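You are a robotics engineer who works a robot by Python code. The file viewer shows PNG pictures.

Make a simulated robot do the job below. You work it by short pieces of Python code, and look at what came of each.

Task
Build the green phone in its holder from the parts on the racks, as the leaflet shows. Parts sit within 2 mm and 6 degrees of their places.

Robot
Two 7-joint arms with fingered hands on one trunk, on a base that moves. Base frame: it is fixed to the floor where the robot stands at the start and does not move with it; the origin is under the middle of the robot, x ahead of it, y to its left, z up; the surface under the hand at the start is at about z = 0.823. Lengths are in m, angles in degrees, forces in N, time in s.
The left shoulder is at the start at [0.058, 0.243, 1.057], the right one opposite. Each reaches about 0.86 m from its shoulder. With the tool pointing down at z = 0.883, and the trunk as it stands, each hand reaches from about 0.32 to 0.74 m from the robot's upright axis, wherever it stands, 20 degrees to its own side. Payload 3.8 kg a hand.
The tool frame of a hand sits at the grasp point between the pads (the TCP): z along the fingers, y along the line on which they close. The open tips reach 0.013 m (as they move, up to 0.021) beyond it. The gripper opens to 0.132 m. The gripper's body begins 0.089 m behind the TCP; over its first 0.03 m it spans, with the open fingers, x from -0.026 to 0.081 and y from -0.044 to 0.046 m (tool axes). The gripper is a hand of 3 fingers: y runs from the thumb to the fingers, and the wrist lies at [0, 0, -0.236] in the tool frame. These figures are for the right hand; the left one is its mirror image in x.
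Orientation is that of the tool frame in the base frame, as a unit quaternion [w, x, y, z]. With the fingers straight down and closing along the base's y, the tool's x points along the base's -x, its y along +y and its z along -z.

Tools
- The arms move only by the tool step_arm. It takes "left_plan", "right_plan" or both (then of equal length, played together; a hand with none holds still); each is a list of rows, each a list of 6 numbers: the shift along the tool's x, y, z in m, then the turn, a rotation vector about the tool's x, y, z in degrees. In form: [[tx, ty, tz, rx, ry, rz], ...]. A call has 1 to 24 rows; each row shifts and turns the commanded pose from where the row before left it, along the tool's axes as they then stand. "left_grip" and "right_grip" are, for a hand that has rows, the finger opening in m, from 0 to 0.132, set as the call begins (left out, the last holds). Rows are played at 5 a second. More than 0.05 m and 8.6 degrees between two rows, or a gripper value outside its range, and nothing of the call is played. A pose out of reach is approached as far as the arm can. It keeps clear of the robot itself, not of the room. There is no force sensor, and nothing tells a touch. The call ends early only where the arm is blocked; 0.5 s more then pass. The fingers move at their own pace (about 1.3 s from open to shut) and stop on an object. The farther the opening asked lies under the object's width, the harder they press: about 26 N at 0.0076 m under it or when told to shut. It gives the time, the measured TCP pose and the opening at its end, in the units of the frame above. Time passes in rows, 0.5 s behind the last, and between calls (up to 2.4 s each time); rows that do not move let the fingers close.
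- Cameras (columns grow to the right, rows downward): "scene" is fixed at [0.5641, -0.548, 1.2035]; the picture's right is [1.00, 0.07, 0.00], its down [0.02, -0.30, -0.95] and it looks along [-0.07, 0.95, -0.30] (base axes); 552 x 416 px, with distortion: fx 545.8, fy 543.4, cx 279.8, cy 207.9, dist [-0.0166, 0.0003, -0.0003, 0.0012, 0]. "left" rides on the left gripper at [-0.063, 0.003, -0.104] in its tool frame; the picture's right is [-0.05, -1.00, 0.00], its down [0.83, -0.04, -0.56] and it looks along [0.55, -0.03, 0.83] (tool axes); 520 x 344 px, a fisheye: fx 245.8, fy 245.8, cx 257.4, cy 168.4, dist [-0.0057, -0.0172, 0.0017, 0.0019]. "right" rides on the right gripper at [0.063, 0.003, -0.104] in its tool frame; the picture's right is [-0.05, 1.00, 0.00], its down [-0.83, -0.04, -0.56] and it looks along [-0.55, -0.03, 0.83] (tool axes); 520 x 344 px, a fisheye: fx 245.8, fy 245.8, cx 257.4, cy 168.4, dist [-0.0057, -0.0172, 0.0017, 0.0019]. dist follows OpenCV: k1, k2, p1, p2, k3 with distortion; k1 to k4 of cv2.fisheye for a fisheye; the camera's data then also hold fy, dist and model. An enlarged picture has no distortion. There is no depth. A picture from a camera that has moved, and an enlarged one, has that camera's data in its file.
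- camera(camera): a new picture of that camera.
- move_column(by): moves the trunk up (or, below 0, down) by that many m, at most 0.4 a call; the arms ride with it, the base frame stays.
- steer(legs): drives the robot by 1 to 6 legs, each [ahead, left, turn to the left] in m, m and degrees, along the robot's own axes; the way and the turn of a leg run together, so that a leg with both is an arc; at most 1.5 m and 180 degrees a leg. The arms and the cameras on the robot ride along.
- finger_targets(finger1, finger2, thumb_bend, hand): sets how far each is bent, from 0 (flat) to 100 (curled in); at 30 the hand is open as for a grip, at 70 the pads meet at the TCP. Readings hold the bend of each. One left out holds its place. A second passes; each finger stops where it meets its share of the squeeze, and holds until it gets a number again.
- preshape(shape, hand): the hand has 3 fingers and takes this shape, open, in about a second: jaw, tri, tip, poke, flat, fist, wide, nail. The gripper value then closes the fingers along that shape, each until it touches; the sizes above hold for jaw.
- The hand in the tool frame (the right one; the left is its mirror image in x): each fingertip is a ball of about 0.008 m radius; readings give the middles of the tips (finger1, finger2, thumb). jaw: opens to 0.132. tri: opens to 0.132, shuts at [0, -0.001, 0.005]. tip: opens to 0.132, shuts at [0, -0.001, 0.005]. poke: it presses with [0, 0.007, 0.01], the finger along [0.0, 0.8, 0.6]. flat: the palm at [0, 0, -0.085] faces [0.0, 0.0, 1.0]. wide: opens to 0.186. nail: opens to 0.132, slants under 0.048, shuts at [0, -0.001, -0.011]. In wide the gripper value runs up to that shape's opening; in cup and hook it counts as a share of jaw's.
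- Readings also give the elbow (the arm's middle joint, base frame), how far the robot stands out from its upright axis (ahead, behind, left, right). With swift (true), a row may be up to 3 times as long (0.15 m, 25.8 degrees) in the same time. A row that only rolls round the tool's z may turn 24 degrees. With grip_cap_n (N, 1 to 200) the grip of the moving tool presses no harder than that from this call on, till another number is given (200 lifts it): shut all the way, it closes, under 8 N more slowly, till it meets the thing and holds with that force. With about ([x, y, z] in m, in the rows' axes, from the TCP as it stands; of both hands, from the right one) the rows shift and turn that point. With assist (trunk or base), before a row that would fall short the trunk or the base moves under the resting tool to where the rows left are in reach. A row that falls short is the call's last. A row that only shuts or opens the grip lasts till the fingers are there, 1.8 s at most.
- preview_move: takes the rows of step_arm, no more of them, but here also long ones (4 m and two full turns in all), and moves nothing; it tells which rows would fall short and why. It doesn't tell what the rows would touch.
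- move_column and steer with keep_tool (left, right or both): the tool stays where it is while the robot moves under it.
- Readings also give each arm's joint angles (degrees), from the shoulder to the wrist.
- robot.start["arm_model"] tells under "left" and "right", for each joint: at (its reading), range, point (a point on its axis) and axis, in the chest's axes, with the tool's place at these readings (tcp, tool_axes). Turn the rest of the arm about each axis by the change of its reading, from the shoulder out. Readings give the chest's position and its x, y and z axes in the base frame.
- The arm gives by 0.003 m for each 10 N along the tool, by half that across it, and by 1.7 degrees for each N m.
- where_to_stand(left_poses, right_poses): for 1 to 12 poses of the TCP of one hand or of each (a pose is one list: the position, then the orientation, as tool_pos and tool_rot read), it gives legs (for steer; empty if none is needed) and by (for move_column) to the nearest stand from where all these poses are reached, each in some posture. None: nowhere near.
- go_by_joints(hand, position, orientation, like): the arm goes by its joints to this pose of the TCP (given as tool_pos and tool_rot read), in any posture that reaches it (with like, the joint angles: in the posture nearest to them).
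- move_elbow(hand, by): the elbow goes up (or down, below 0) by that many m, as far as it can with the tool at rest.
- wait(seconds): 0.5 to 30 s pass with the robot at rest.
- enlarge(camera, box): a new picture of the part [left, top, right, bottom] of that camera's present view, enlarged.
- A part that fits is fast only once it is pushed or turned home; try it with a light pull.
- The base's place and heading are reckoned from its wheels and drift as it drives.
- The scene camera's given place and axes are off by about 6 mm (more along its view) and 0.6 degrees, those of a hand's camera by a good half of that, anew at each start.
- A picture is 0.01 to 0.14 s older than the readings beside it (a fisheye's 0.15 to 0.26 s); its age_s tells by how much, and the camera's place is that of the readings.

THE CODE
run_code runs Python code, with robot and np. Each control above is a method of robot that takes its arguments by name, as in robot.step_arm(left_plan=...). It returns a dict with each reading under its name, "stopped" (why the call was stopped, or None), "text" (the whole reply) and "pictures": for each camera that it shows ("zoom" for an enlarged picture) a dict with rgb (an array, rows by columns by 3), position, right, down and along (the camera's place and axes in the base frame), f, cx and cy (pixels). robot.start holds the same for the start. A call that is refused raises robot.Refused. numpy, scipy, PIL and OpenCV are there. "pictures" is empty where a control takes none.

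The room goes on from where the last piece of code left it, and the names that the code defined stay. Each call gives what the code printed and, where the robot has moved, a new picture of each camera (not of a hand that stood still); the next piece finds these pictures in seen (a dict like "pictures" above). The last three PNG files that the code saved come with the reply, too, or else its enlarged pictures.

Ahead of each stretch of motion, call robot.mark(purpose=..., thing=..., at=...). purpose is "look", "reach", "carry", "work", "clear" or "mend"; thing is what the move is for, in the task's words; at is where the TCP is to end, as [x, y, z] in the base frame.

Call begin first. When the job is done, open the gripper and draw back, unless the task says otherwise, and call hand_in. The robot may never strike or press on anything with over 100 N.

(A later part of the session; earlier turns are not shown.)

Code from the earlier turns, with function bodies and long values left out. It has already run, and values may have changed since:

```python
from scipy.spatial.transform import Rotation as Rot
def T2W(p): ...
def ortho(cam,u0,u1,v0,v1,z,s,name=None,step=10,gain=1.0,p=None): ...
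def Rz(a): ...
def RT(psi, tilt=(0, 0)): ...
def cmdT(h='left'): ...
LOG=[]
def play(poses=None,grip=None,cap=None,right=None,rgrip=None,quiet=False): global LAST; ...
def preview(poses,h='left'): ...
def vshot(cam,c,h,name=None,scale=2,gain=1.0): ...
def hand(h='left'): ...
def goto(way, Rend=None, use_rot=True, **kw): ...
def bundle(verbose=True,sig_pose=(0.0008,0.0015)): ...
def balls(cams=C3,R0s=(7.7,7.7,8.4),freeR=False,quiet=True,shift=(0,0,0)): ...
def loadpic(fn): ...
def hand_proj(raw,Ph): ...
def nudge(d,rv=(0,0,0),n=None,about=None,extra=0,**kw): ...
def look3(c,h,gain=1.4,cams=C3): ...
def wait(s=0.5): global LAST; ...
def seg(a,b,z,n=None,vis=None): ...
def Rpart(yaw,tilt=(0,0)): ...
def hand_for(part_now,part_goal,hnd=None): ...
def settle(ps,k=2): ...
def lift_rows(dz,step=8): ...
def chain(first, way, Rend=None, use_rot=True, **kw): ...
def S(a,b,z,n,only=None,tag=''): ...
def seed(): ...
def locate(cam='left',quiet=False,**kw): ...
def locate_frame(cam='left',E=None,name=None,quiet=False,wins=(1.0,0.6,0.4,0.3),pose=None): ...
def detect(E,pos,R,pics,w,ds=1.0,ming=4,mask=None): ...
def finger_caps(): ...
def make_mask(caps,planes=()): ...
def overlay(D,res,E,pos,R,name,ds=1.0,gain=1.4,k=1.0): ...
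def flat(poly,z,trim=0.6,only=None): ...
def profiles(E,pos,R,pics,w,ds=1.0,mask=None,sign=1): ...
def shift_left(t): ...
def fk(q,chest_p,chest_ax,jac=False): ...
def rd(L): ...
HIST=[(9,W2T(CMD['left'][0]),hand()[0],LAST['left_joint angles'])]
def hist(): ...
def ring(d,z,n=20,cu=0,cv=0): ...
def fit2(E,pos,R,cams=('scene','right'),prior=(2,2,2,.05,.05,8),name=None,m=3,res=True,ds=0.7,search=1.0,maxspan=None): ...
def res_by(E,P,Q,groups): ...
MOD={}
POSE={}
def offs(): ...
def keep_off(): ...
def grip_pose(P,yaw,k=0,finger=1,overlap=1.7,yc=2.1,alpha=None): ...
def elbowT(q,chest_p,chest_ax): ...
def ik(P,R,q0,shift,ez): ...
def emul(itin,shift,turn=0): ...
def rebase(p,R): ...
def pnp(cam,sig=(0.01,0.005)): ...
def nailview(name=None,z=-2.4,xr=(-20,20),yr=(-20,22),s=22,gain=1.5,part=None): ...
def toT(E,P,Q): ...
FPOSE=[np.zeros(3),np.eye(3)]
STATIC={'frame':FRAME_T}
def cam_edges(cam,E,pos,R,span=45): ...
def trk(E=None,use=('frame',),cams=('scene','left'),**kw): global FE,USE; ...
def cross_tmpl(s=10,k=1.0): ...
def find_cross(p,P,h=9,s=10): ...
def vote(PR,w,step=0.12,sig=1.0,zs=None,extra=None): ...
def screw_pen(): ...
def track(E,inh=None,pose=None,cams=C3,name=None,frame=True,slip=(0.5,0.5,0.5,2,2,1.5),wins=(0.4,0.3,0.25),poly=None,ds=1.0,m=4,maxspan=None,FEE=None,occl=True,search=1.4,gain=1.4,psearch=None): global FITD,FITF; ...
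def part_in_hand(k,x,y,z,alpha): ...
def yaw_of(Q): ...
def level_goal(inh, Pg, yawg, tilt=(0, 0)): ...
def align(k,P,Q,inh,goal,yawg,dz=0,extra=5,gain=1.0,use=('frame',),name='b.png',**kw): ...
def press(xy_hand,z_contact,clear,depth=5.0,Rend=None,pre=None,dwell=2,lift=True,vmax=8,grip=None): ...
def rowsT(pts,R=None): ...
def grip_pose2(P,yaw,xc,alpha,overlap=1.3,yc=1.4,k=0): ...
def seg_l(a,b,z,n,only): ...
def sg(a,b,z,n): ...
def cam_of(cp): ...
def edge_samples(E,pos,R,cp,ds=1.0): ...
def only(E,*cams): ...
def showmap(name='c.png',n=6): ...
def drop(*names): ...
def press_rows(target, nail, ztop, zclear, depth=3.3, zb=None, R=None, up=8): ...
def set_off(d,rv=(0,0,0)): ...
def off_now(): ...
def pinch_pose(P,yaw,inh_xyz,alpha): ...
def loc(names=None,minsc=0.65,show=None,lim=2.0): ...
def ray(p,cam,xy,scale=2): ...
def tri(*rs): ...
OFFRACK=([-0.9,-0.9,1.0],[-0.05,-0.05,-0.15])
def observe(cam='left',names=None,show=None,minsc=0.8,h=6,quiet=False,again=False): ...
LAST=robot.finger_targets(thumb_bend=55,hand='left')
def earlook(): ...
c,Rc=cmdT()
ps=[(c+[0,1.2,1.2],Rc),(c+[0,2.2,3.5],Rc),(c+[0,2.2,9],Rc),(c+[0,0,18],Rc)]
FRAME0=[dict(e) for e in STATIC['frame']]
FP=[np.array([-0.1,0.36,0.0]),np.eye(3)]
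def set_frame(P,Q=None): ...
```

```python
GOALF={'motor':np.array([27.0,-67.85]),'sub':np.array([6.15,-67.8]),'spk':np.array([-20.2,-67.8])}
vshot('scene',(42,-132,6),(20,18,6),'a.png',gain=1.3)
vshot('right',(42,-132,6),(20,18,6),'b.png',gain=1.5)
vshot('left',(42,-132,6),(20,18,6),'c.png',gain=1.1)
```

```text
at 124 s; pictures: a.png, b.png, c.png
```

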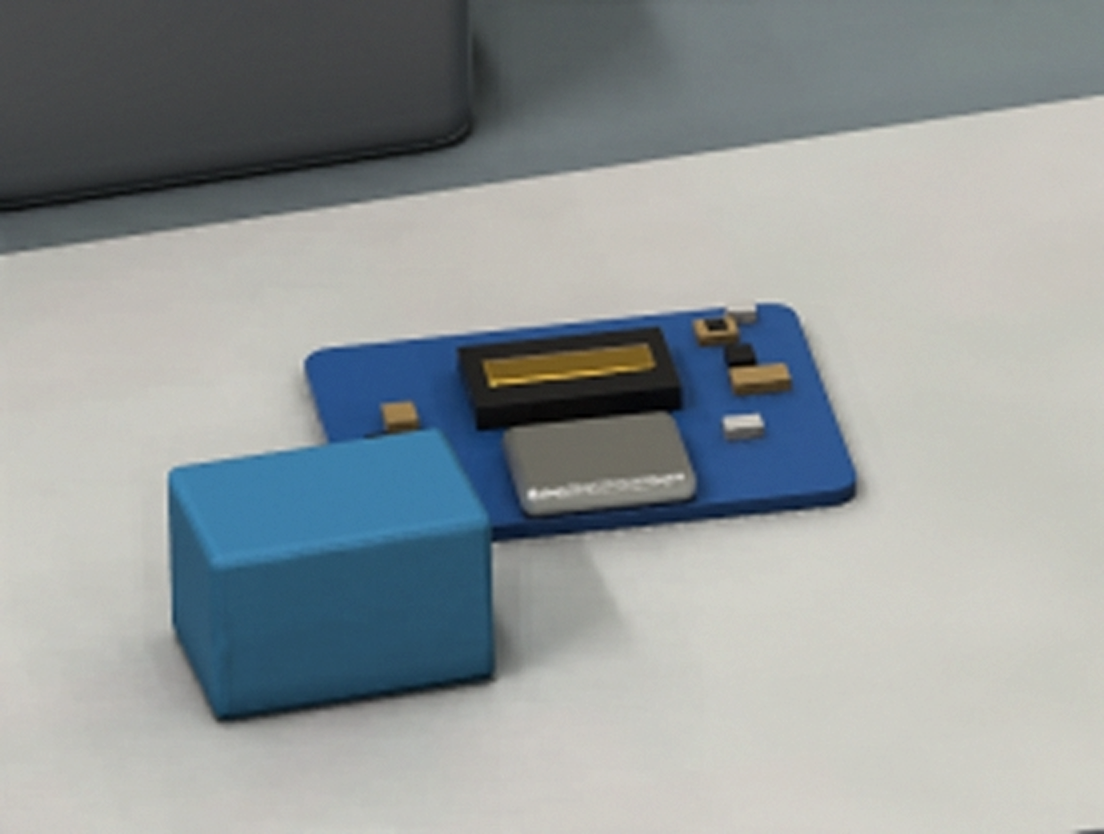

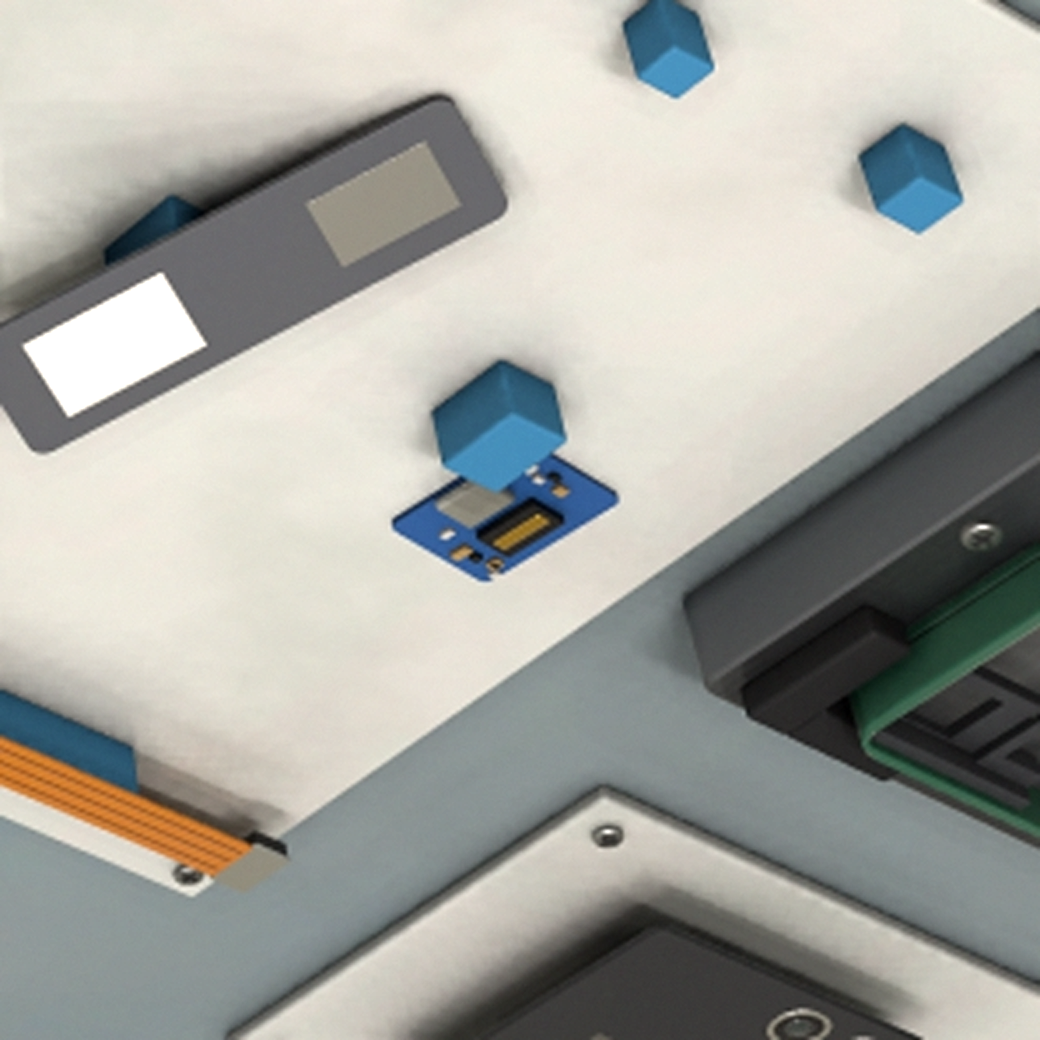

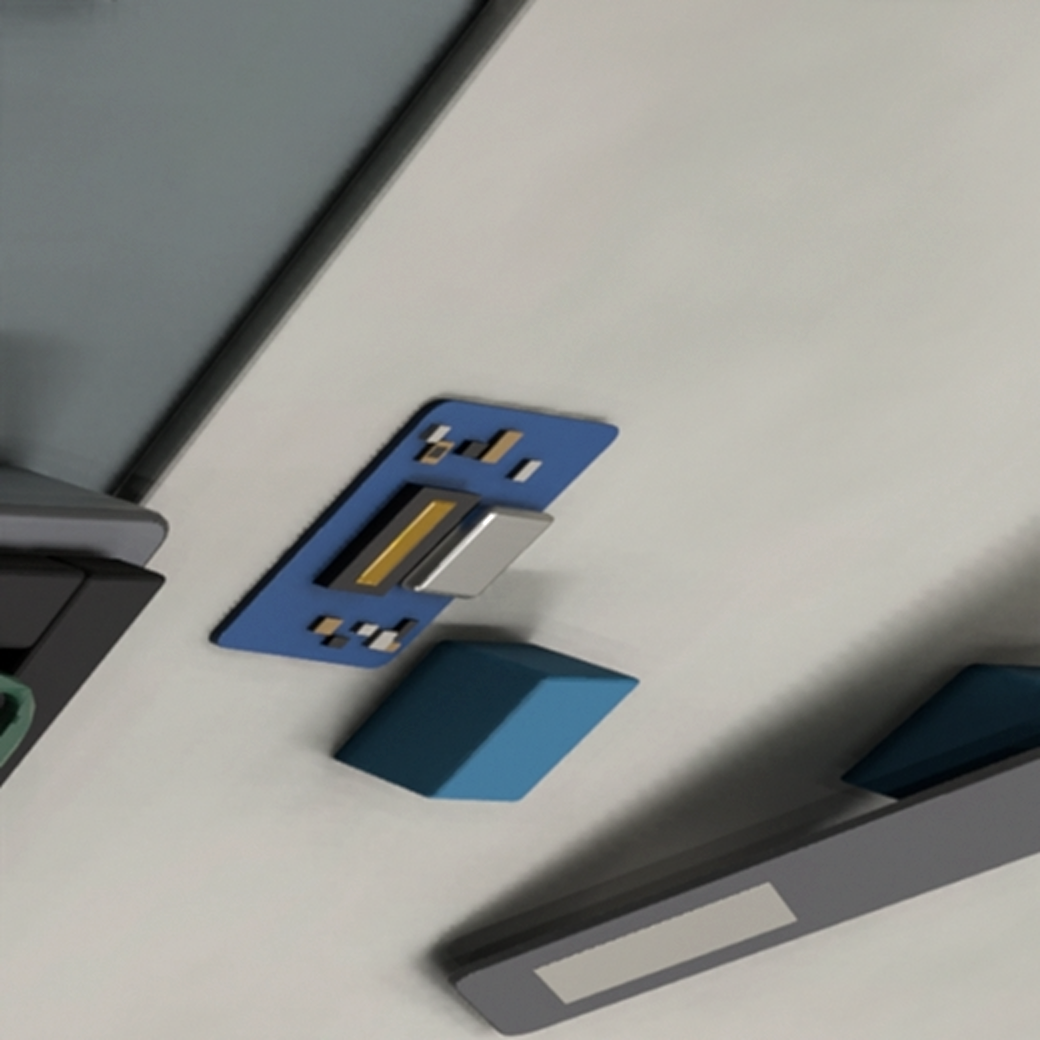

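```python
Qs=np.array([l[2]['left_joint angles'] for l in LOG]); print(Qs.shape)
for j in range(7):
    v=np.unique(Qs[:,j]); qs=np.linspace(0.105,0.3,40000)
    sc=np.abs(np.exp(2j*np.pi*v[None,:]/qs[:,None]).mean(1)); o=np.argsort(-sc)
    best=[]; 
    for i in o:
        if all(abs(qs[i]-b[0])>0.002 for b in best): best.append((qs[i],sc[i]))
        if len(best)==3: break
    print(j+1,len(v),[(round(a,5),round(b,2)) for a,b in best])
for a,b in list(zip(HIST[:-1],HIST[1:])):
    d=b[1]-a[1]
    if np.linalg.norm(d)<6: print(b[0],'cmd',d.round(2),'true',(b[2]-a[2]).round(2),'q',b[3],(np.array(b[3])-a[3]).round(1))
print(robot.start['arm_model']['left'])
print([k for k in LAST if k!='pictures'])
```

```text
(72, 7)
1 38 [(np.float64(0.12967), np.float64(0.28)), (np.float64(0.14975), np.float64(0.26)), (np.float64(0.11417), np.float64(0.25))]
2 50 [(np.float64(0.10865), np.float64(0.43)), (np.float64(0.1146), np.float64(0.31)), (np.float64(0.13822), np.float64(0.29))]
3 46 [(np.float64(0.10507), np.float64(0.39)), (np.float64(0.11913), np.float64(0.28)), (np.float64(0.10761), np.float64(0.27))]
4 46 [(np.float64(0.10734), np.float64(0.38)), (np.float64(0.10533), np.float64(0.34)), (np.float64(0.11107), np.float64(0.28))]
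5 42 [(np.float64(0.11377), np.float64(0.25)), (np.float64(0.14087), np.float64(0.25)), (np.float64(0.12674), np.float64(0.23))]
6 46 [(np.float64(0.10895), np.float64(0.3)), (np.float64(0.27764), np.float64(0.28)), (np.float64(0.1563), np.float64(0.28))]
7 56 [(np.float64(0.11724), np.float64(0.33)), (np.float64(0.11296), np.float64(0.32)), (np.float64(0.10954), np.float64(0.3))]
10 cmd [-1.05 -0.58  0.  ] true [-1.19 -0.71  0.02] q [-23.2, 126.3, 46.4, 127.0, -75.7, 70.8, -12.9] [ 0.1  0.1  0.1  0.3  0.  -0.1  0.3]
11 cmd [0. 0. 0.] true [-0.04  0.14 -0.01] q [-23.2, 126.3, 46.4, 127.0, -75.7, 70.9, -12.9] [0.  0.  0.  0.  0.  0.1 0. ]
13 cmd [ 0.  0. -4.] true [ 0.2  -0.51 -0.6 ] q [-21.2, 112.6, 44.1, 129.7, -79.7, 71.7, -19.7] [ 0.  -0.3 -0.2  0.  -0.1 -0.5 -0.4]
17 cmd [-0.54  0.82 -5.77] true [-0.18  0.88 -5.8 ] q [-53.8, 116.6, 75.3, 128.3, -83.2, 72.1, -0.6] [-0.4  0.1 -0.8  0.1 -0.7 -1.   0.1]
18 cmd [-0. -0.  0.] true [0.06 0.06 0.12] q [-53.8, 116.6, 75.4, 128.3, -83.2, 72.1, -0.6] [0.  0.  0.1 0.  0.  0.  0. ]
21 cmd [-0.26  0.4  -0.9 ] true [ 0.29  0.01 -1.5 ] q [-46.8, 79.9, 70.1, 124.2, -84.2, 85.1, -47.6] [ 0.  -0.2 -0.3  0.2 -0.3 -0.5  0.9]
22 cmd [-0.53  0.41  0.3 ] true [-0.79  0.27  0.05] q [-46.8, 79.7, 70.1, 124.4, -84.3, 85.1, -47.7] [ 0.  -0.2  0.   0.2 -0.1  0.  -0.1]
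25 cmd [-0.   4.2 -1.6] true [ 0.59  4.16 -2.03] q [-46.1, 79.7, 68.6, 121.5, -84.7, 84.8, -56.7] [ 0.  -0.3 -0.4 -0.6 -0.3 -0.2 -0.8]
32 cmd [ 1.6  -1.22 -5.05] true [-0.38 -1.9  -4.44] q [-42.6, 124.1, 68.4, 130.7, -79.7, 70.4, -15.6] [-0.6  0.4 -0.6 -0.3 -0.5 -1.3 -1. ]
33 cmd [0.7 0.6 0. ] true [ 0.35  0.68 -0.36] q [-42.5, 123.9, 68.4, 130.7, -79.7, 70.5, -15.8] [ 0.1 -0.2  0.   0.   0.   0.1 -0.2]
36 cmd [-1.56  0.74 -1.43] true [-1.94  0.64 -1.85] q [-46.6, 84.0, 69.7, 123.3, -83.5, 84.1, -66.8] [ 0.  -0.4 -0.2  0.4 -0.2 -0.1  0. ]
37 cmd [ 0.18  0.23 -0.35] true [ 0.12  0.01 -0.09] q [-46.6, 84.0, 69.6, 123.3, -83.6, 84.0, -66.8] [ 0.   0.  -0.1  0.  -0.1 -0.1  0. ]
38 cmd [0.1  0.25 0.3 ] true [ 0.02 -0.05  0.24] q [-46.6, 84.0, 69.6, 123.3, -83.5, 84.0, -66.8] [0.  0.  0.  0.  0.1 0.  0. ]
39 cmd [ 0.1  0.6 -0.1] true [ 0.28  0.94 -0.04] q [-46.6, 83.9, 69.6, 123.1, -83.6, 84.1, -67.0] [ 0.  -0.1  0.  -0.2 -0.1  0.1 -0.2]
40 cmd [ 0.  -0.4  1.3] true [-0.   -0.03  1.07] q [-46.5, 83.9, 69.8, 123.1, -83.5, 84.3, -67.0] [0.1 0.  0.2 0.  0.1 0.2 0. ]
41 cmd [-0.38 -0.52 -0.6 ] true [-0.43 -0.76 -0.92] q [-46.3, 83.9, 69.5, 123.2, -83.6, 84.2, -69.6] [ 0.2  0.  -0.3  0.1 -0.1 -0.1 -2.6]
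45 cmd [ 0.71  1.1  -4.03] true [ 1.02  0.82 -3.33] q [-45.9, 140.3, 71.1, 121.3, -78.4, 66.9, 6.3] [-0.3  0.1 -0.3 -0.1 -0.3 -0.4 -0.2]
46 cmd [-0.35  0.2  -0.85] true [-0.16  0.13 -1.11] q [-45.9, 140.3, 71.0, 121.3, -78.6, 66.7, 6.5] [ 0.   0.  -0.1  0.  -0.2 -0.2  0.2]
47 cmd [-0.2 -0.  -1.6] true [-0.27  0.39  0.38] q [-45.8, 140.4, 71.0, 121.2, -78.4, 67.0, 6.3] [ 0.1  0.1  0.  -0.1  0.2  0.3 -0.2]
48 cmd [ 0.55 -0.08  0.18] true [ 0.25  0.19 -1.28] q [-46.0, 140.1, 71.6, 121.4, -78.6, 67.3, -4.9] [ -0.2  -0.3   0.6   0.2  -0.2   0.3 -11.2]
49 cmd [ 0.  -0.6 -0.7] true [-0.17 -0.98 -1.15] q [-46.1, 140.4, 71.5, 121.3, -78.7, 67.2, -4.8] [-0.1  0.3 -0.1 -0.1 -0.1 -0.1  0.1]
50 cmd [0. 0. 0.] true [0.18 0.25 0.15] q [-46.1, 140.3, 71.5, 121.3, -78.7, 67.2, -4.8] [ 0.  -0.1  0.   0.   0.   0.   0. ]
53 cmd [-1.27  1.01 -0.8 ] true [-0.64  1.19  0.07] q [-45.3, 88.7, 67.3, 113.5, -82.4, 83.0, -45.1] [ 0.  -0.2  0.   0.   0.   0.1  0.3]
54 cmd [-0.77 -0.17 -0.9 ] true [-1.18 -0.11 -1.1 ] q [-45.3, 88.6, 67.2, 113.8, -82.5, 82.8, -44.9] [ 0.  -0.1 -0.1  0.3 -0.1 -0.2  0.2]
55 cmd [ 0.6  -0.03 -0.15] true [ 0.    0.02 -0.01] q [-45.3, 88.5, 67.2, 113.8, -82.5, 82.8, -45.0] [ 0.  -0.1  0.   0.   0.   0.  -0.1]
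56 cmd [0.3 0.  0. ] true [0.   0.01 0.  ] q [-45.3, 88.5, 67.2, 113.8, -82.5, 82.8, -45.0] [0. 0. 0. 0. 0. 0. 0.]
57 cmd [0.3 0.  0. ] true [ 1.04 -0.34  0.07] q [-45.3, 88.7, 67.1, 113.6, -82.5, 82.8, -45.0] [ 0.   0.2 -0.1 -0.2  0.   0.   0. ]
58 cmd [-0.6   0.15 -0.1 ] true [-1.04  0.38 -0.03] q [-45.3, 88.5, 67.1, 113.8, -82.6, 82.9, -45.0] [ 0.  -0.2  0.   0.2 -0.1  0.1  0. ]
61 cmd [ 0.    4.36 -0.01] true [-0.87  3.89 -0.01] q [-44.8, 88.4, 64.8, 111.0, -82.8, 82.0, -59.1] [ 0.  -0.5  0.  -0.2 -0.1  0.2 -0.7]
62 cmd [0.2 0.9 0. ] true [0.28 0.89 0.09] q [-44.8, 88.4, 64.8, 110.8, -82.8, 82.0, -59.2] [ 0.   0.   0.  -0.2  0.   0.  -0.1]
63 cmd [ 0.2 -2.2  0. ] true [ 0.61 -1.35  0.03] q [-44.7, 88.6, 64.8, 110.8, -82.8, 82.0, -59.0] [0.1 0.2 0.  0.  0.  0.  0.2]
64 cmd [ 0.  -1.6  0.8] true [-0.51 -2.09  1.08] q [-44.6, 88.6, 64.9, 111.2, -82.8, 82.2, -58.6] [0.1 0.  0.1 0.4 0.  0.2 0.4]
66 cmd [ 0.    0.5  -3.73] true [-0.01  0.28 -3.45] q [-43.7, 90.0, 64.8, 117.0, -83.2, 81.8, -51.3] [ 0.   0.1 -0.7  0.1 -0.3 -0.7  0.1]
67 cmd [-0.   0.3 -2.2] true [ 0.    0.04 -0.54] q [-43.7, 90.0, 64.7, 117.0, -83.4, 81.7, -51.2] [ 0.   0.  -0.1  0.  -0.2 -0.1  0.1]
68 cmd [ 0.   0.2 -3.4] true [ 0.1   0.33 -0.65] q [-43.7, 90.1, 64.6, 117.1, -83.8, 81.6, -51.0] [ 0.   0.1 -0.1  0.1 -0.4 -0.1  0.2]
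74 cmd [ 0.9  0.1 -3.1] true [ 1.32  0.11 -2.47] q [-44.3, 87.4, 67.8, 109.1, -81.8, 85.5, -61.9] [ 0.1  0.3 -0.6 -0.3  0.  -0.5 -0.2]
75 cmd [-0.  -1.9 -0.6] true [ 0.22 -2.21 -1.43] q [-44.3, 87.6, 67.7, 109.3, -81.9, 85.3, -61.4] [ 0.   0.2 -0.1  0.2 -0.1 -0.2  0.5]
{'at': [-12.57, 101.26, 76.47, 117.59, -61.55, 115.16, -48.24], 'range': [[-66.0, 170.0], [-23.0, 147.0], [-147.0, 147.0], [2.0, 144.0], [-164.0, 164.0], [-115.0, 115.0], [-172.0, 172.0]], 'point': [[0.02, 0.1739, 0.0], [0.0156, 0.2428, 0.0005], [0.0134, 0.3375, 0.0196], [0.0213, 0.5537, 0.0903], [0.0648, 0.5197, 0.1734], [0.1456, 0.3977, 0.3132], [0.1712, 0.3977, 0.2645]], 'axis': [[0.0, -0.9553, -0.2955], [0.976, 0.0643, -0.2079], [0.0225, -0.98, -0.1977], [0.8983, 0.1066, -0.4262], [-0.3993, 0.6028, -0.6908], [0.5892, 0.746, 0.3105], [-0.4661, -0.0001, 0.8847]], 'slides': [False, False, False, False, False, False, False], 'tcp': [0.2557, 0.3978, 0.1041], 'tool_axes': [[-0.8847, -0.0001, -0.4661], [-0.0002, 1.0, 0.0], [0.4661, 0.0001, -0.8847]]}
['stopped', 'text', 't', 'left_tool_pos', 'left_tool_rot', 'left_width', 'left_shape', 'left_bend', 'left_fingertips', 'left_joint angles', 'left_elbow', 'right_tool_pos', 'right_tool_rot', 'right_width', 'right_shape', 'right_bend', 'right_fingertips', 'right_joint angles', 'right_elbow', "left joints allow a turn about the tool's z of", 'trunk travel left (down, up)', 'robot x, y, heading', 'stands out', 'chest position', 'chest axes']
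at 124 s; pictures: none, as the robot has not moved
```

```python
def wnudge(du,dv,dz=0,extra=3,**kw):
    c,Rc=cmdT(); dR=Rot.from_rotvec([dv/236.,-du/236.,0]).as_matrix(); w=c-Rc@np.array([0,0,236.])
    ps=[(w+dR@(c-w)+[0,0,dz],dR@Rc)]*(1+extra); return play(ps,quiet=True,**kw)
set_off(*OFFRACK)
Pm,Qm=POSE['motor']
RG=RT(33); G=np.array([Pm[0],Pm[1],15.3])-RG@np.array([-5.7,1.7,-5.2])
robot.mark(purpose='reach',thing='round motor',at=T2W(G).tolist())
ps=goto([[15,40,46],[G[0],G[1]+12,36],G+[0,0,14]],RG,vmax=46,rnd=16,rot_span=(0.1,0.85))
ps=chain(ps,[G+[0,0,4.5]],n=2)
print(G,len(ps),preview(ps)); play(settle(ps,5),grip=9,cap=200)
loc(['s1','s2'],lim=3.5,show='c.png')
P,Q,inh,pics=trk(MOD['motor'],pose=POSE['motor'],use=['spk'],slip=(0.3,0.3,0.1,.1,.1,.1),name='b.png',ds=0.5); keep_off(); hist()
nailview('a.png',yr=(-16,18),xr=(-22,12),s=26,gain=1.5,z=-3.2)
```

```text
[ -43.4624 -270.6441   10.1   ] 13 every row is in reach
left fingertips at the last pose, as now bent (base frame): [[0.423, 0.015, 0.841], [0.409, -0.004, 0.842], [0.474, -0.037, 0.835]]
left t 127.9 meas [ -46.32 -272.26   16.49] psi 32.80 tilt [-0.62  0.4 ] | cmd [ -42.56 -269.74   13.6 ] psi 33.15 | w 0.0084 stopped None
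   tips [[-12.5, 12.1, -11.1], [12.1, 12.7, -10.9], [-0.3, -13.6, -11.7]] bend [72.0, 73.0, 57.0] q [-45.0, 140.8, 73.9, 125.2, -77.7, 68.3, 37.3]
weak screws [('s2', [0.86, 0.68])] dropped []
left located by ['s1', 's2'] res [0.01 0.01] vs seed [ 0.07  0.   -0.25] [ 0.47  0.31 -0.02]
  vote hand [0.04 0.04 0.04] -0.0  vote part [-0.32 -0.44 -0.2 ] 0.41
PART [ -39.84 -266.48   15.29] yaw -0.00 tilt [ 0.01 -0.01] [('scene', 5, 2), ('left', 32, 29)] slip [-0.24 -0.36 -0.07  0.01 -0.01  0.  ] in hand [-5.63  2.06 -0.42]
HAND [ -43.47 -271.26   14.88] psi 32.79 [-0.16 -0.01] -cmd [-0.9  -1.51  1.28] vs seed [ 0.01 -0.    0.01] map 0 0 ['s1', 's2']
cmd step [ -68.51 -365.2   -36.91] true step [ -70.07 -365.4   -33.56] dq [ -1.5  53.5   3.6  16.3   3.4 -20.3  98.8]
at 128 s; pictures: scene, left, c.png, b.png, a.png
```

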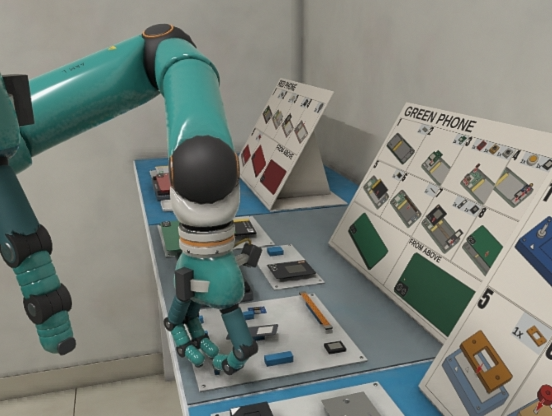

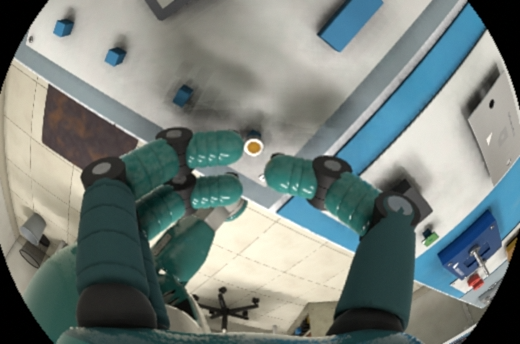

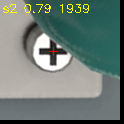

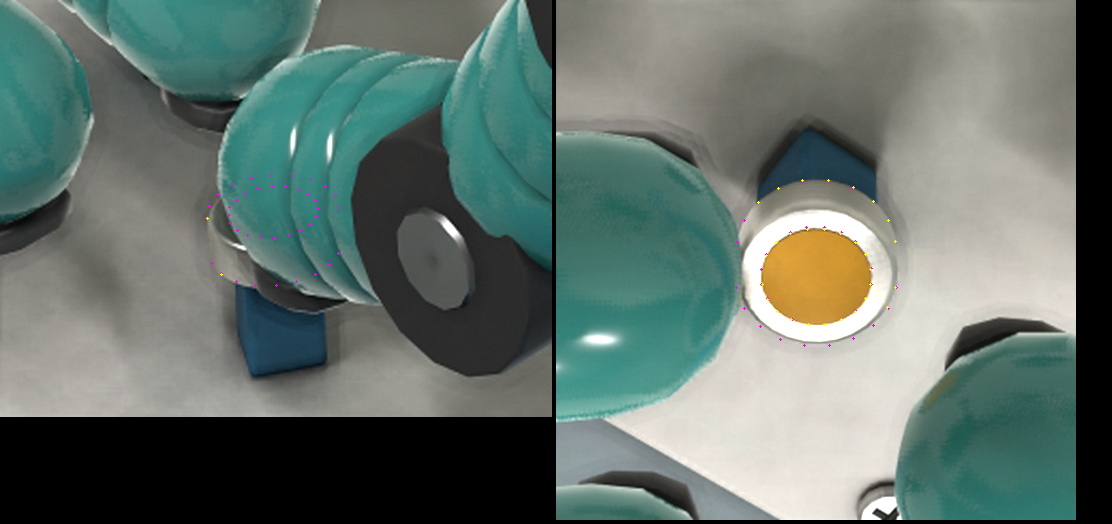

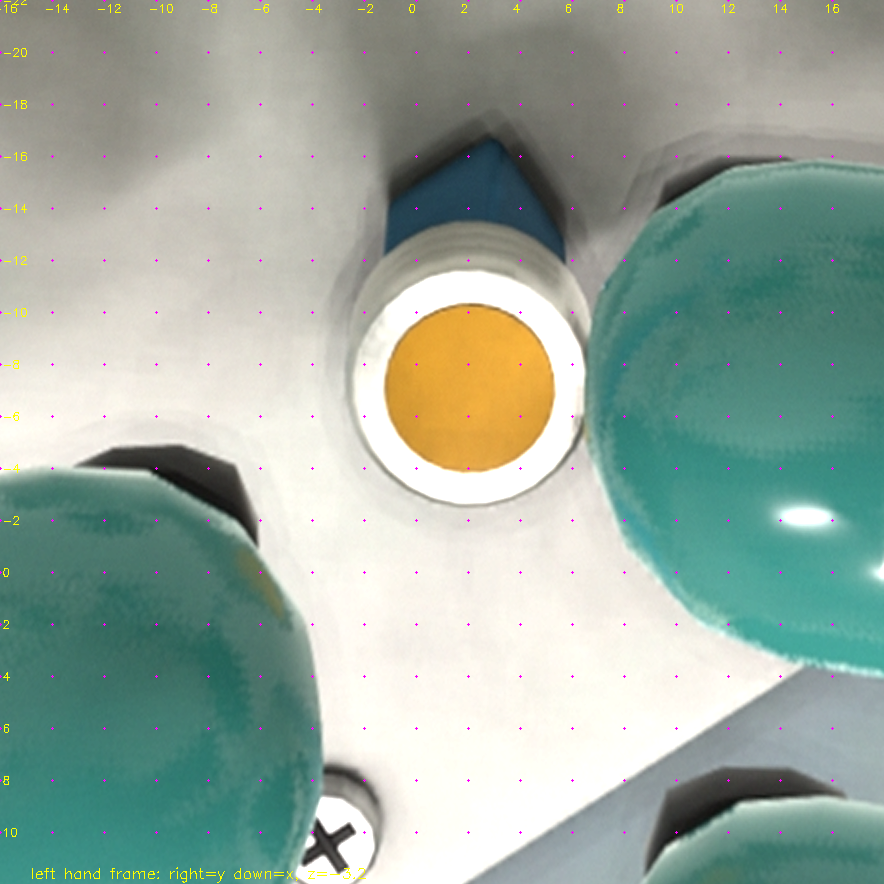

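```python
import inspect, types
names=[k for k,v in globals().items() if isinstance(v,types.FunctionType)]
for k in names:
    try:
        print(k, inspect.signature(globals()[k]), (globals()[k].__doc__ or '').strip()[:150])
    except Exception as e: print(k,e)
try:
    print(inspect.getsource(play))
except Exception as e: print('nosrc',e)
print(hand())
print(cmdT())
print(off_now())
```

```text
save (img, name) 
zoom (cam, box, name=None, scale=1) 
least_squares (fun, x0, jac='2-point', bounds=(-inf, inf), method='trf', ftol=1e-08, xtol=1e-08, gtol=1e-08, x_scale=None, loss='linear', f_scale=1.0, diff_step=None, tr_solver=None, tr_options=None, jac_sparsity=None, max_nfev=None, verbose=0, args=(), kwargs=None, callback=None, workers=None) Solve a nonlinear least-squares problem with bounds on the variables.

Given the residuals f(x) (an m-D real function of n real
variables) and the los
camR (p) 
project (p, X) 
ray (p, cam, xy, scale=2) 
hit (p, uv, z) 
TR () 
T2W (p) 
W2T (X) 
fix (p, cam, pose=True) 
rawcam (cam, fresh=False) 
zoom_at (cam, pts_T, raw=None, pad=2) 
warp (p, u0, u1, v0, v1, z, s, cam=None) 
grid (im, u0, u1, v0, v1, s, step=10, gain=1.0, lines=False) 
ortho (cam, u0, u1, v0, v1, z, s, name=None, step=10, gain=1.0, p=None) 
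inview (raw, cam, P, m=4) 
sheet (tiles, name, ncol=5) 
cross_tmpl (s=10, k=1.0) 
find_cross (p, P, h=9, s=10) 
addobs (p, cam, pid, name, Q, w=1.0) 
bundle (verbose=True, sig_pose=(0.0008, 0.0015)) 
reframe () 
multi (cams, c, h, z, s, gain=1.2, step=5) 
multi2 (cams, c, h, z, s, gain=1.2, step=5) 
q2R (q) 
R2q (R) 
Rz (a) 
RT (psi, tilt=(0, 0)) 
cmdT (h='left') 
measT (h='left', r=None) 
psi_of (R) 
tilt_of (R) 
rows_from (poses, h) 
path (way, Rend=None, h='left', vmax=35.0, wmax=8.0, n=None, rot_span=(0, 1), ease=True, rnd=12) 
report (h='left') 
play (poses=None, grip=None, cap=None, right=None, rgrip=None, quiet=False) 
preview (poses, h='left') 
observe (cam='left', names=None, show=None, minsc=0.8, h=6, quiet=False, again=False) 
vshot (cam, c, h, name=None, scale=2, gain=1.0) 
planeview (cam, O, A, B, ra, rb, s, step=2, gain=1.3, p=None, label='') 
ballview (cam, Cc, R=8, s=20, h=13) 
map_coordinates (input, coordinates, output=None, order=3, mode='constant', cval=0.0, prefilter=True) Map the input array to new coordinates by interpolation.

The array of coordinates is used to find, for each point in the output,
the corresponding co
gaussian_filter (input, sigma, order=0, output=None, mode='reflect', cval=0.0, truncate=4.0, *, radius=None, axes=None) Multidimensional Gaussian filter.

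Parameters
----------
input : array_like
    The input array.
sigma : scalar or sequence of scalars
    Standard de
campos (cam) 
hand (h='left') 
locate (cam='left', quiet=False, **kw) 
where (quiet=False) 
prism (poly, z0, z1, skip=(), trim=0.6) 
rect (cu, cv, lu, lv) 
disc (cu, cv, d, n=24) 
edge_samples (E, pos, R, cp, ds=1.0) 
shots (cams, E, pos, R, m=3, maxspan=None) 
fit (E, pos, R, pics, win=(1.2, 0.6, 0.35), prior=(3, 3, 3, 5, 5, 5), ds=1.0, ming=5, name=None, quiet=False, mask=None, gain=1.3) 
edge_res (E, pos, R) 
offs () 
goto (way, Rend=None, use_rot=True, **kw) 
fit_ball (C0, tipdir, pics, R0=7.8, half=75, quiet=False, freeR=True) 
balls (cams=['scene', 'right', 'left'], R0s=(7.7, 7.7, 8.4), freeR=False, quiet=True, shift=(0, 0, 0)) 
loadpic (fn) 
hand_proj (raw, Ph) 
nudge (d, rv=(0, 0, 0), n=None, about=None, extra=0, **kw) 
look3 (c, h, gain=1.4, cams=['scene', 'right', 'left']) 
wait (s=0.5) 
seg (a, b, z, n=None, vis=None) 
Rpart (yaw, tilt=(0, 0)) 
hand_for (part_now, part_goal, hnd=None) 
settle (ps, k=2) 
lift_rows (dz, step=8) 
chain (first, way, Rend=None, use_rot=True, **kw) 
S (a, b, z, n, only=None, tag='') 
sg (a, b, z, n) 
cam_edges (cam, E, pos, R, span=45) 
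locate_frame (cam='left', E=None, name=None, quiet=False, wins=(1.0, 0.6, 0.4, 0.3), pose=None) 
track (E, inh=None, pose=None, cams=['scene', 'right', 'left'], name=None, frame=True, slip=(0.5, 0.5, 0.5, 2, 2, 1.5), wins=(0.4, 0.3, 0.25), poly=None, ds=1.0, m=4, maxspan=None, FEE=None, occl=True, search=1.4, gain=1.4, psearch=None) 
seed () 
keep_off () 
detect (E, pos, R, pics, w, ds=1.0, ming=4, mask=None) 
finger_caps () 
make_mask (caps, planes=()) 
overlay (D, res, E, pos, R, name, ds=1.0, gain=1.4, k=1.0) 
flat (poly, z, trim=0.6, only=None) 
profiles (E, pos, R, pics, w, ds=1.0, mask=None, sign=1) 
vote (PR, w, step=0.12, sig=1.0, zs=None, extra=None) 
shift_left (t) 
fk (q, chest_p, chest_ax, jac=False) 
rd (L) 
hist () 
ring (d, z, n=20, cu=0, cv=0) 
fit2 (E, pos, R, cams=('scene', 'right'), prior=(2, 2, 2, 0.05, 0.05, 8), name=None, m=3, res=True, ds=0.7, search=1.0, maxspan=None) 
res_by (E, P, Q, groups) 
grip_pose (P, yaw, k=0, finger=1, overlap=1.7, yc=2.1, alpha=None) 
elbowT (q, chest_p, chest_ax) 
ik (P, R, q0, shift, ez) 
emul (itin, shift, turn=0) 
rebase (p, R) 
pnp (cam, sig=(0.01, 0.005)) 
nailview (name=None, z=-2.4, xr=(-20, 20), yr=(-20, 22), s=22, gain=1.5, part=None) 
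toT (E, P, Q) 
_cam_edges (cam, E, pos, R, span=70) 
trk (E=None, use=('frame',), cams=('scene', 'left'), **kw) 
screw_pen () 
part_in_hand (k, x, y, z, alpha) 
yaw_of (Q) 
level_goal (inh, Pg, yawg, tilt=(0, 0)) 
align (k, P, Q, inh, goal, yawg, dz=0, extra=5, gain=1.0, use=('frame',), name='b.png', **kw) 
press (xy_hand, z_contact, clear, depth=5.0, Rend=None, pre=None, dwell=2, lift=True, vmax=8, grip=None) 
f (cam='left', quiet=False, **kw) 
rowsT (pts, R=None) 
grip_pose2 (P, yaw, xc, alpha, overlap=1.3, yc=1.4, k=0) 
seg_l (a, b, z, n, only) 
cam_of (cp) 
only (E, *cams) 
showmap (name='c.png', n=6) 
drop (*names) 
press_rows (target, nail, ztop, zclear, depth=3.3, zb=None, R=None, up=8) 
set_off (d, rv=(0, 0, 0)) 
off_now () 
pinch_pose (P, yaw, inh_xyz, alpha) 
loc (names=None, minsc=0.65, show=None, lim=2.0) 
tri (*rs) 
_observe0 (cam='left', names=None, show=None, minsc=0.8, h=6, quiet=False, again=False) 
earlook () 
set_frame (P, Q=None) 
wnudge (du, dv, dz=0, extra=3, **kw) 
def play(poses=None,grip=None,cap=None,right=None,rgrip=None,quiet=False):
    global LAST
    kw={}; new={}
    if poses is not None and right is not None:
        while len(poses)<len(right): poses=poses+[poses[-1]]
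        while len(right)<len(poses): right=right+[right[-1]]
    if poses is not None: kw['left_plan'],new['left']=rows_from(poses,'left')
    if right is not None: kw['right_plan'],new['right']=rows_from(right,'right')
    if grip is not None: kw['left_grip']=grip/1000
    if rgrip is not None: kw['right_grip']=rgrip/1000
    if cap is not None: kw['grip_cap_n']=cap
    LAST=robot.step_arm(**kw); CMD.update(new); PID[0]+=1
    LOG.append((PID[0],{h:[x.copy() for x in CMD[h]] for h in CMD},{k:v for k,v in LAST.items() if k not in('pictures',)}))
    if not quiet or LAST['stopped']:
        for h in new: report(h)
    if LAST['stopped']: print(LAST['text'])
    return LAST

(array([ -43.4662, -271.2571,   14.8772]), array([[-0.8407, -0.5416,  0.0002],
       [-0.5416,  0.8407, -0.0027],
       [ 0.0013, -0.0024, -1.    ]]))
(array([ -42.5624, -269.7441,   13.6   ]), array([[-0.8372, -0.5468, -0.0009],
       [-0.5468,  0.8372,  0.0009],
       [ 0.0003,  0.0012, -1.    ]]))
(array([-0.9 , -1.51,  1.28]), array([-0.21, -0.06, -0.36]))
at 128 s; pictures: none, as the robot has not moved
```

```python
print(MOD['motor'][:3],len(MOD['motor']))
p,im=vshot('left',[-47,-275,15],22,'a.png',gain=1.3)
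p,im=vshot('scene',[-47,-275,18],35,'b.png',gain=1.3)
```

```text
[{'a': array([4.9947, 0.2963]), 'b': array([4.8418, 1.2617]), 'n': array([0.9877, 0.1564, 0.    ]), 'z0': -3.0, 'z1': 0}, {'a': array([4.6587, 1.8253]), 'b': array([4.215 , 2.6961]), 'n': array([0.891, 0.454, 0.   ]), 'z0': -3.0, 'z1': 0}, {'a': array([3.8667, 3.1756]), 'b': array([3.1756, 3.8667]), 'n': array([0.7071, 0.7071, 0.    ]), 'z0': -3.0, 'z1': 0}] 40
at 128 s; pictures: a.png, b.png
```

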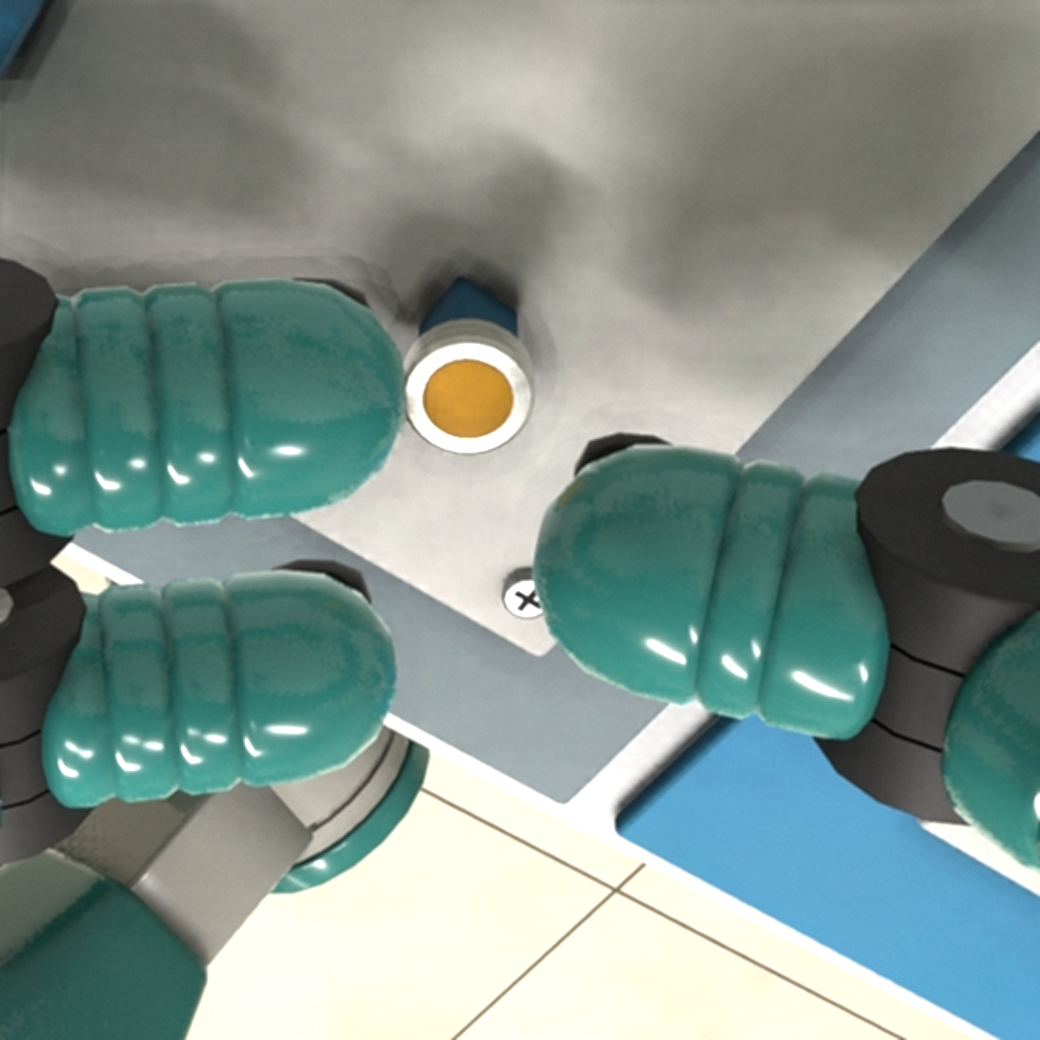

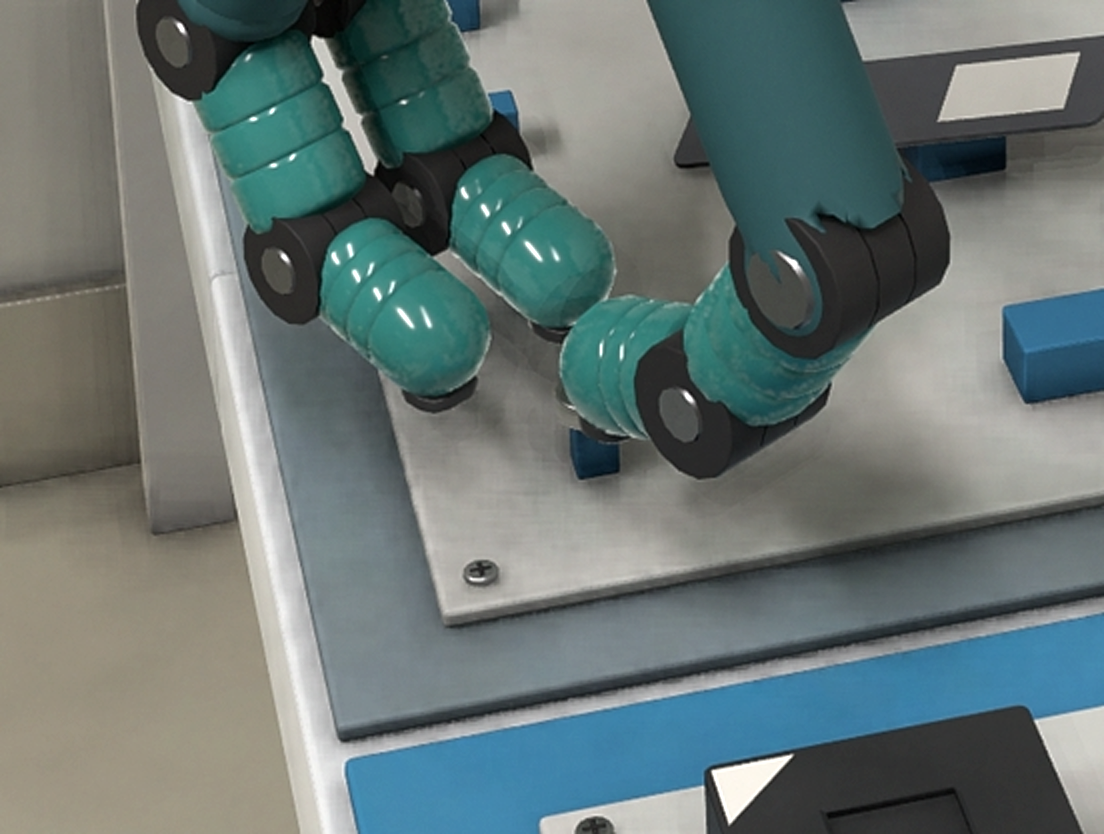

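```python
p,R=hand(); Pm=p+R@np.array([-5.63,2.06,-0.42]); print(Pm)
g=Pm-R@np.array([-5.65,1.75,-5.3]); print(g)
robot.mark(purpose='reach',thing='round motor',at=T2W(g).tolist())
ps=rowsT([p+(g-p)*t for t in (0.4,0.75,1.0)])
play(settle(ps,3))
loc()
p,R=hand(); print(p, 'motor in hand (from old place)',R.T@(Pm-p))
nailview('a.png',z=float((R.T@(Pm-p))[2]),xr=(-18,8),yr=(-12,16),s=34,gain=1.3)
vshot('scene',[-47,-275,15],18,'b.png',gain=1.3);
```

```text
[ -39.8489 -266.4752   15.2848]
[ -43.65   -271.0206    9.9965]
left t 129.2 meas [ -46.18 -272.74   10.29] psi 32.80 tilt [-0.62  0.4 ] | cmd [ -42.75 -269.51    8.72] psi 33.15 | w 0.0084 stopped None
   tips [[-12.5, 12.1, -11.1], [12.1, 12.7, -10.9], [-0.3, -13.6, -11.7]] bend [72.0, 73.0, 57.0] q [-45.4, 141.1, 73.3, 125.2, -78.5, 67.6, 37.5]
weak screws [] dropped []
left located by ['s1', 's2'] res [0. 0.] vs seed [-0.02 -0.02  0.  ] [ 0.2  -0.55  0.19]
[ -43.1958 -270.9843    9.5027] motor in hand (from old place) [-5.2505  1.9621 -5.7921]
at 129 s; pictures: scene, left, a.png, b.png
```

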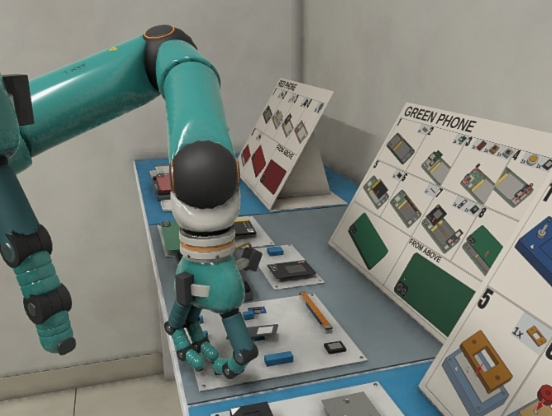

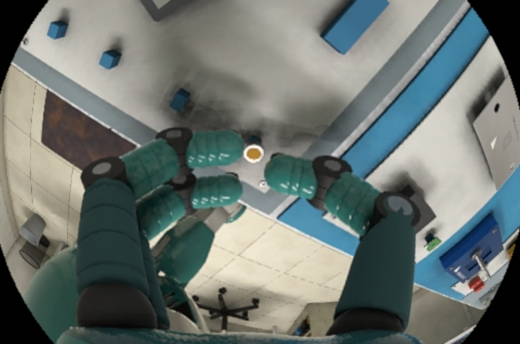

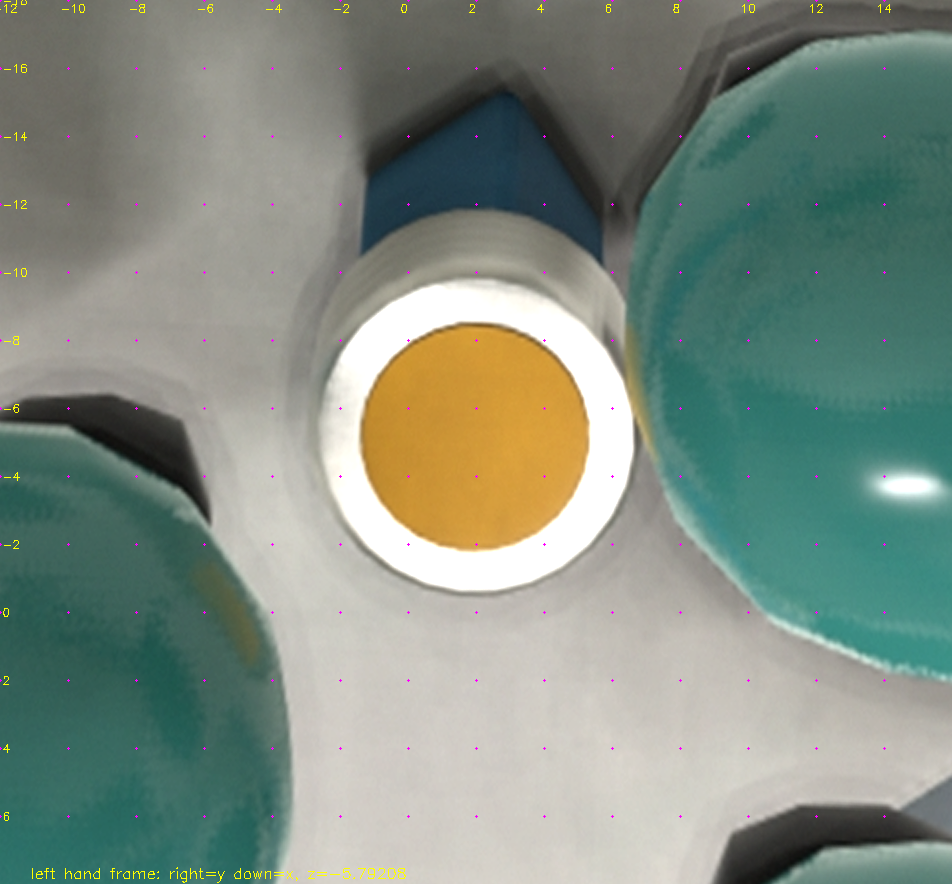

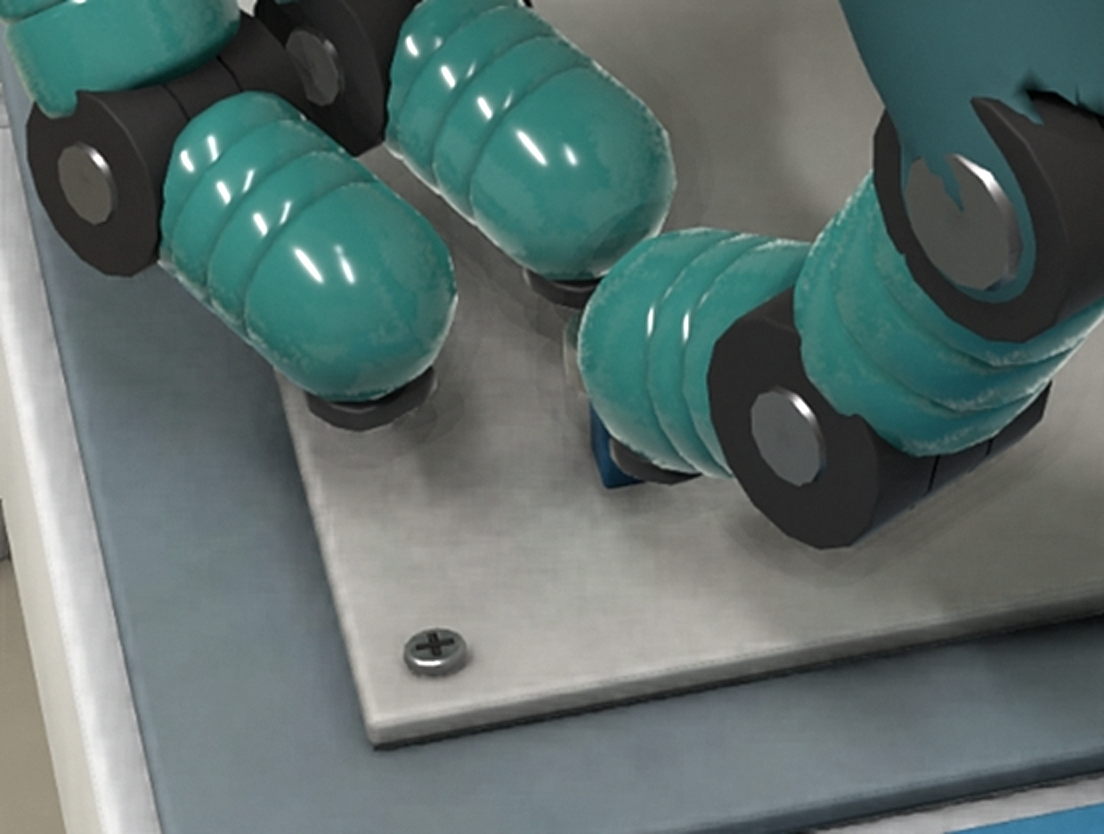

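```python
c,Rc=cmdT()
play([(c,Rc)]*2,grip=0,cap=4)
loc()
p,R=hand(); print(p, 'motor in hand (from old place)',R.T@(Pm-p))
nailview('a.png',z=float((R.T@(Pm-p))[2]),xr=(-18,8),yr=(-12,16),s=34,gain=1.3)
vshot('scene',[-42,-268,15],18,'b.png',gain=1.3);
```

```text
left t 130.3 meas [ -46.18 -272.74   10.39] psi 32.80 tilt [-0.62  0.4 ] | cmd [ -42.75 -269.51    8.72] psi 33.15 | w 0.0 stopped None
   tips [[-12.2, 4.3, -12.2], [12.3, 4.8, -12.0], [-0.3, -6.0, -13.2]] bend [76.0, 76.0, 88.0] q [-45.4, 141.1, 73.3, 125.2, -78.5, 67.6, 37.5]
weak screws [] dropped []
left located by ['s1'] res [0.] vs seed [0. 0. 0.] [-0.01  0.03  0.  ]
[ -43.2239 -270.9885    9.5154] motor in hand (from old place) [-5.2764  1.9505 -5.7794]
at 130 s; pictures: scene, left, a.png, b.png
```

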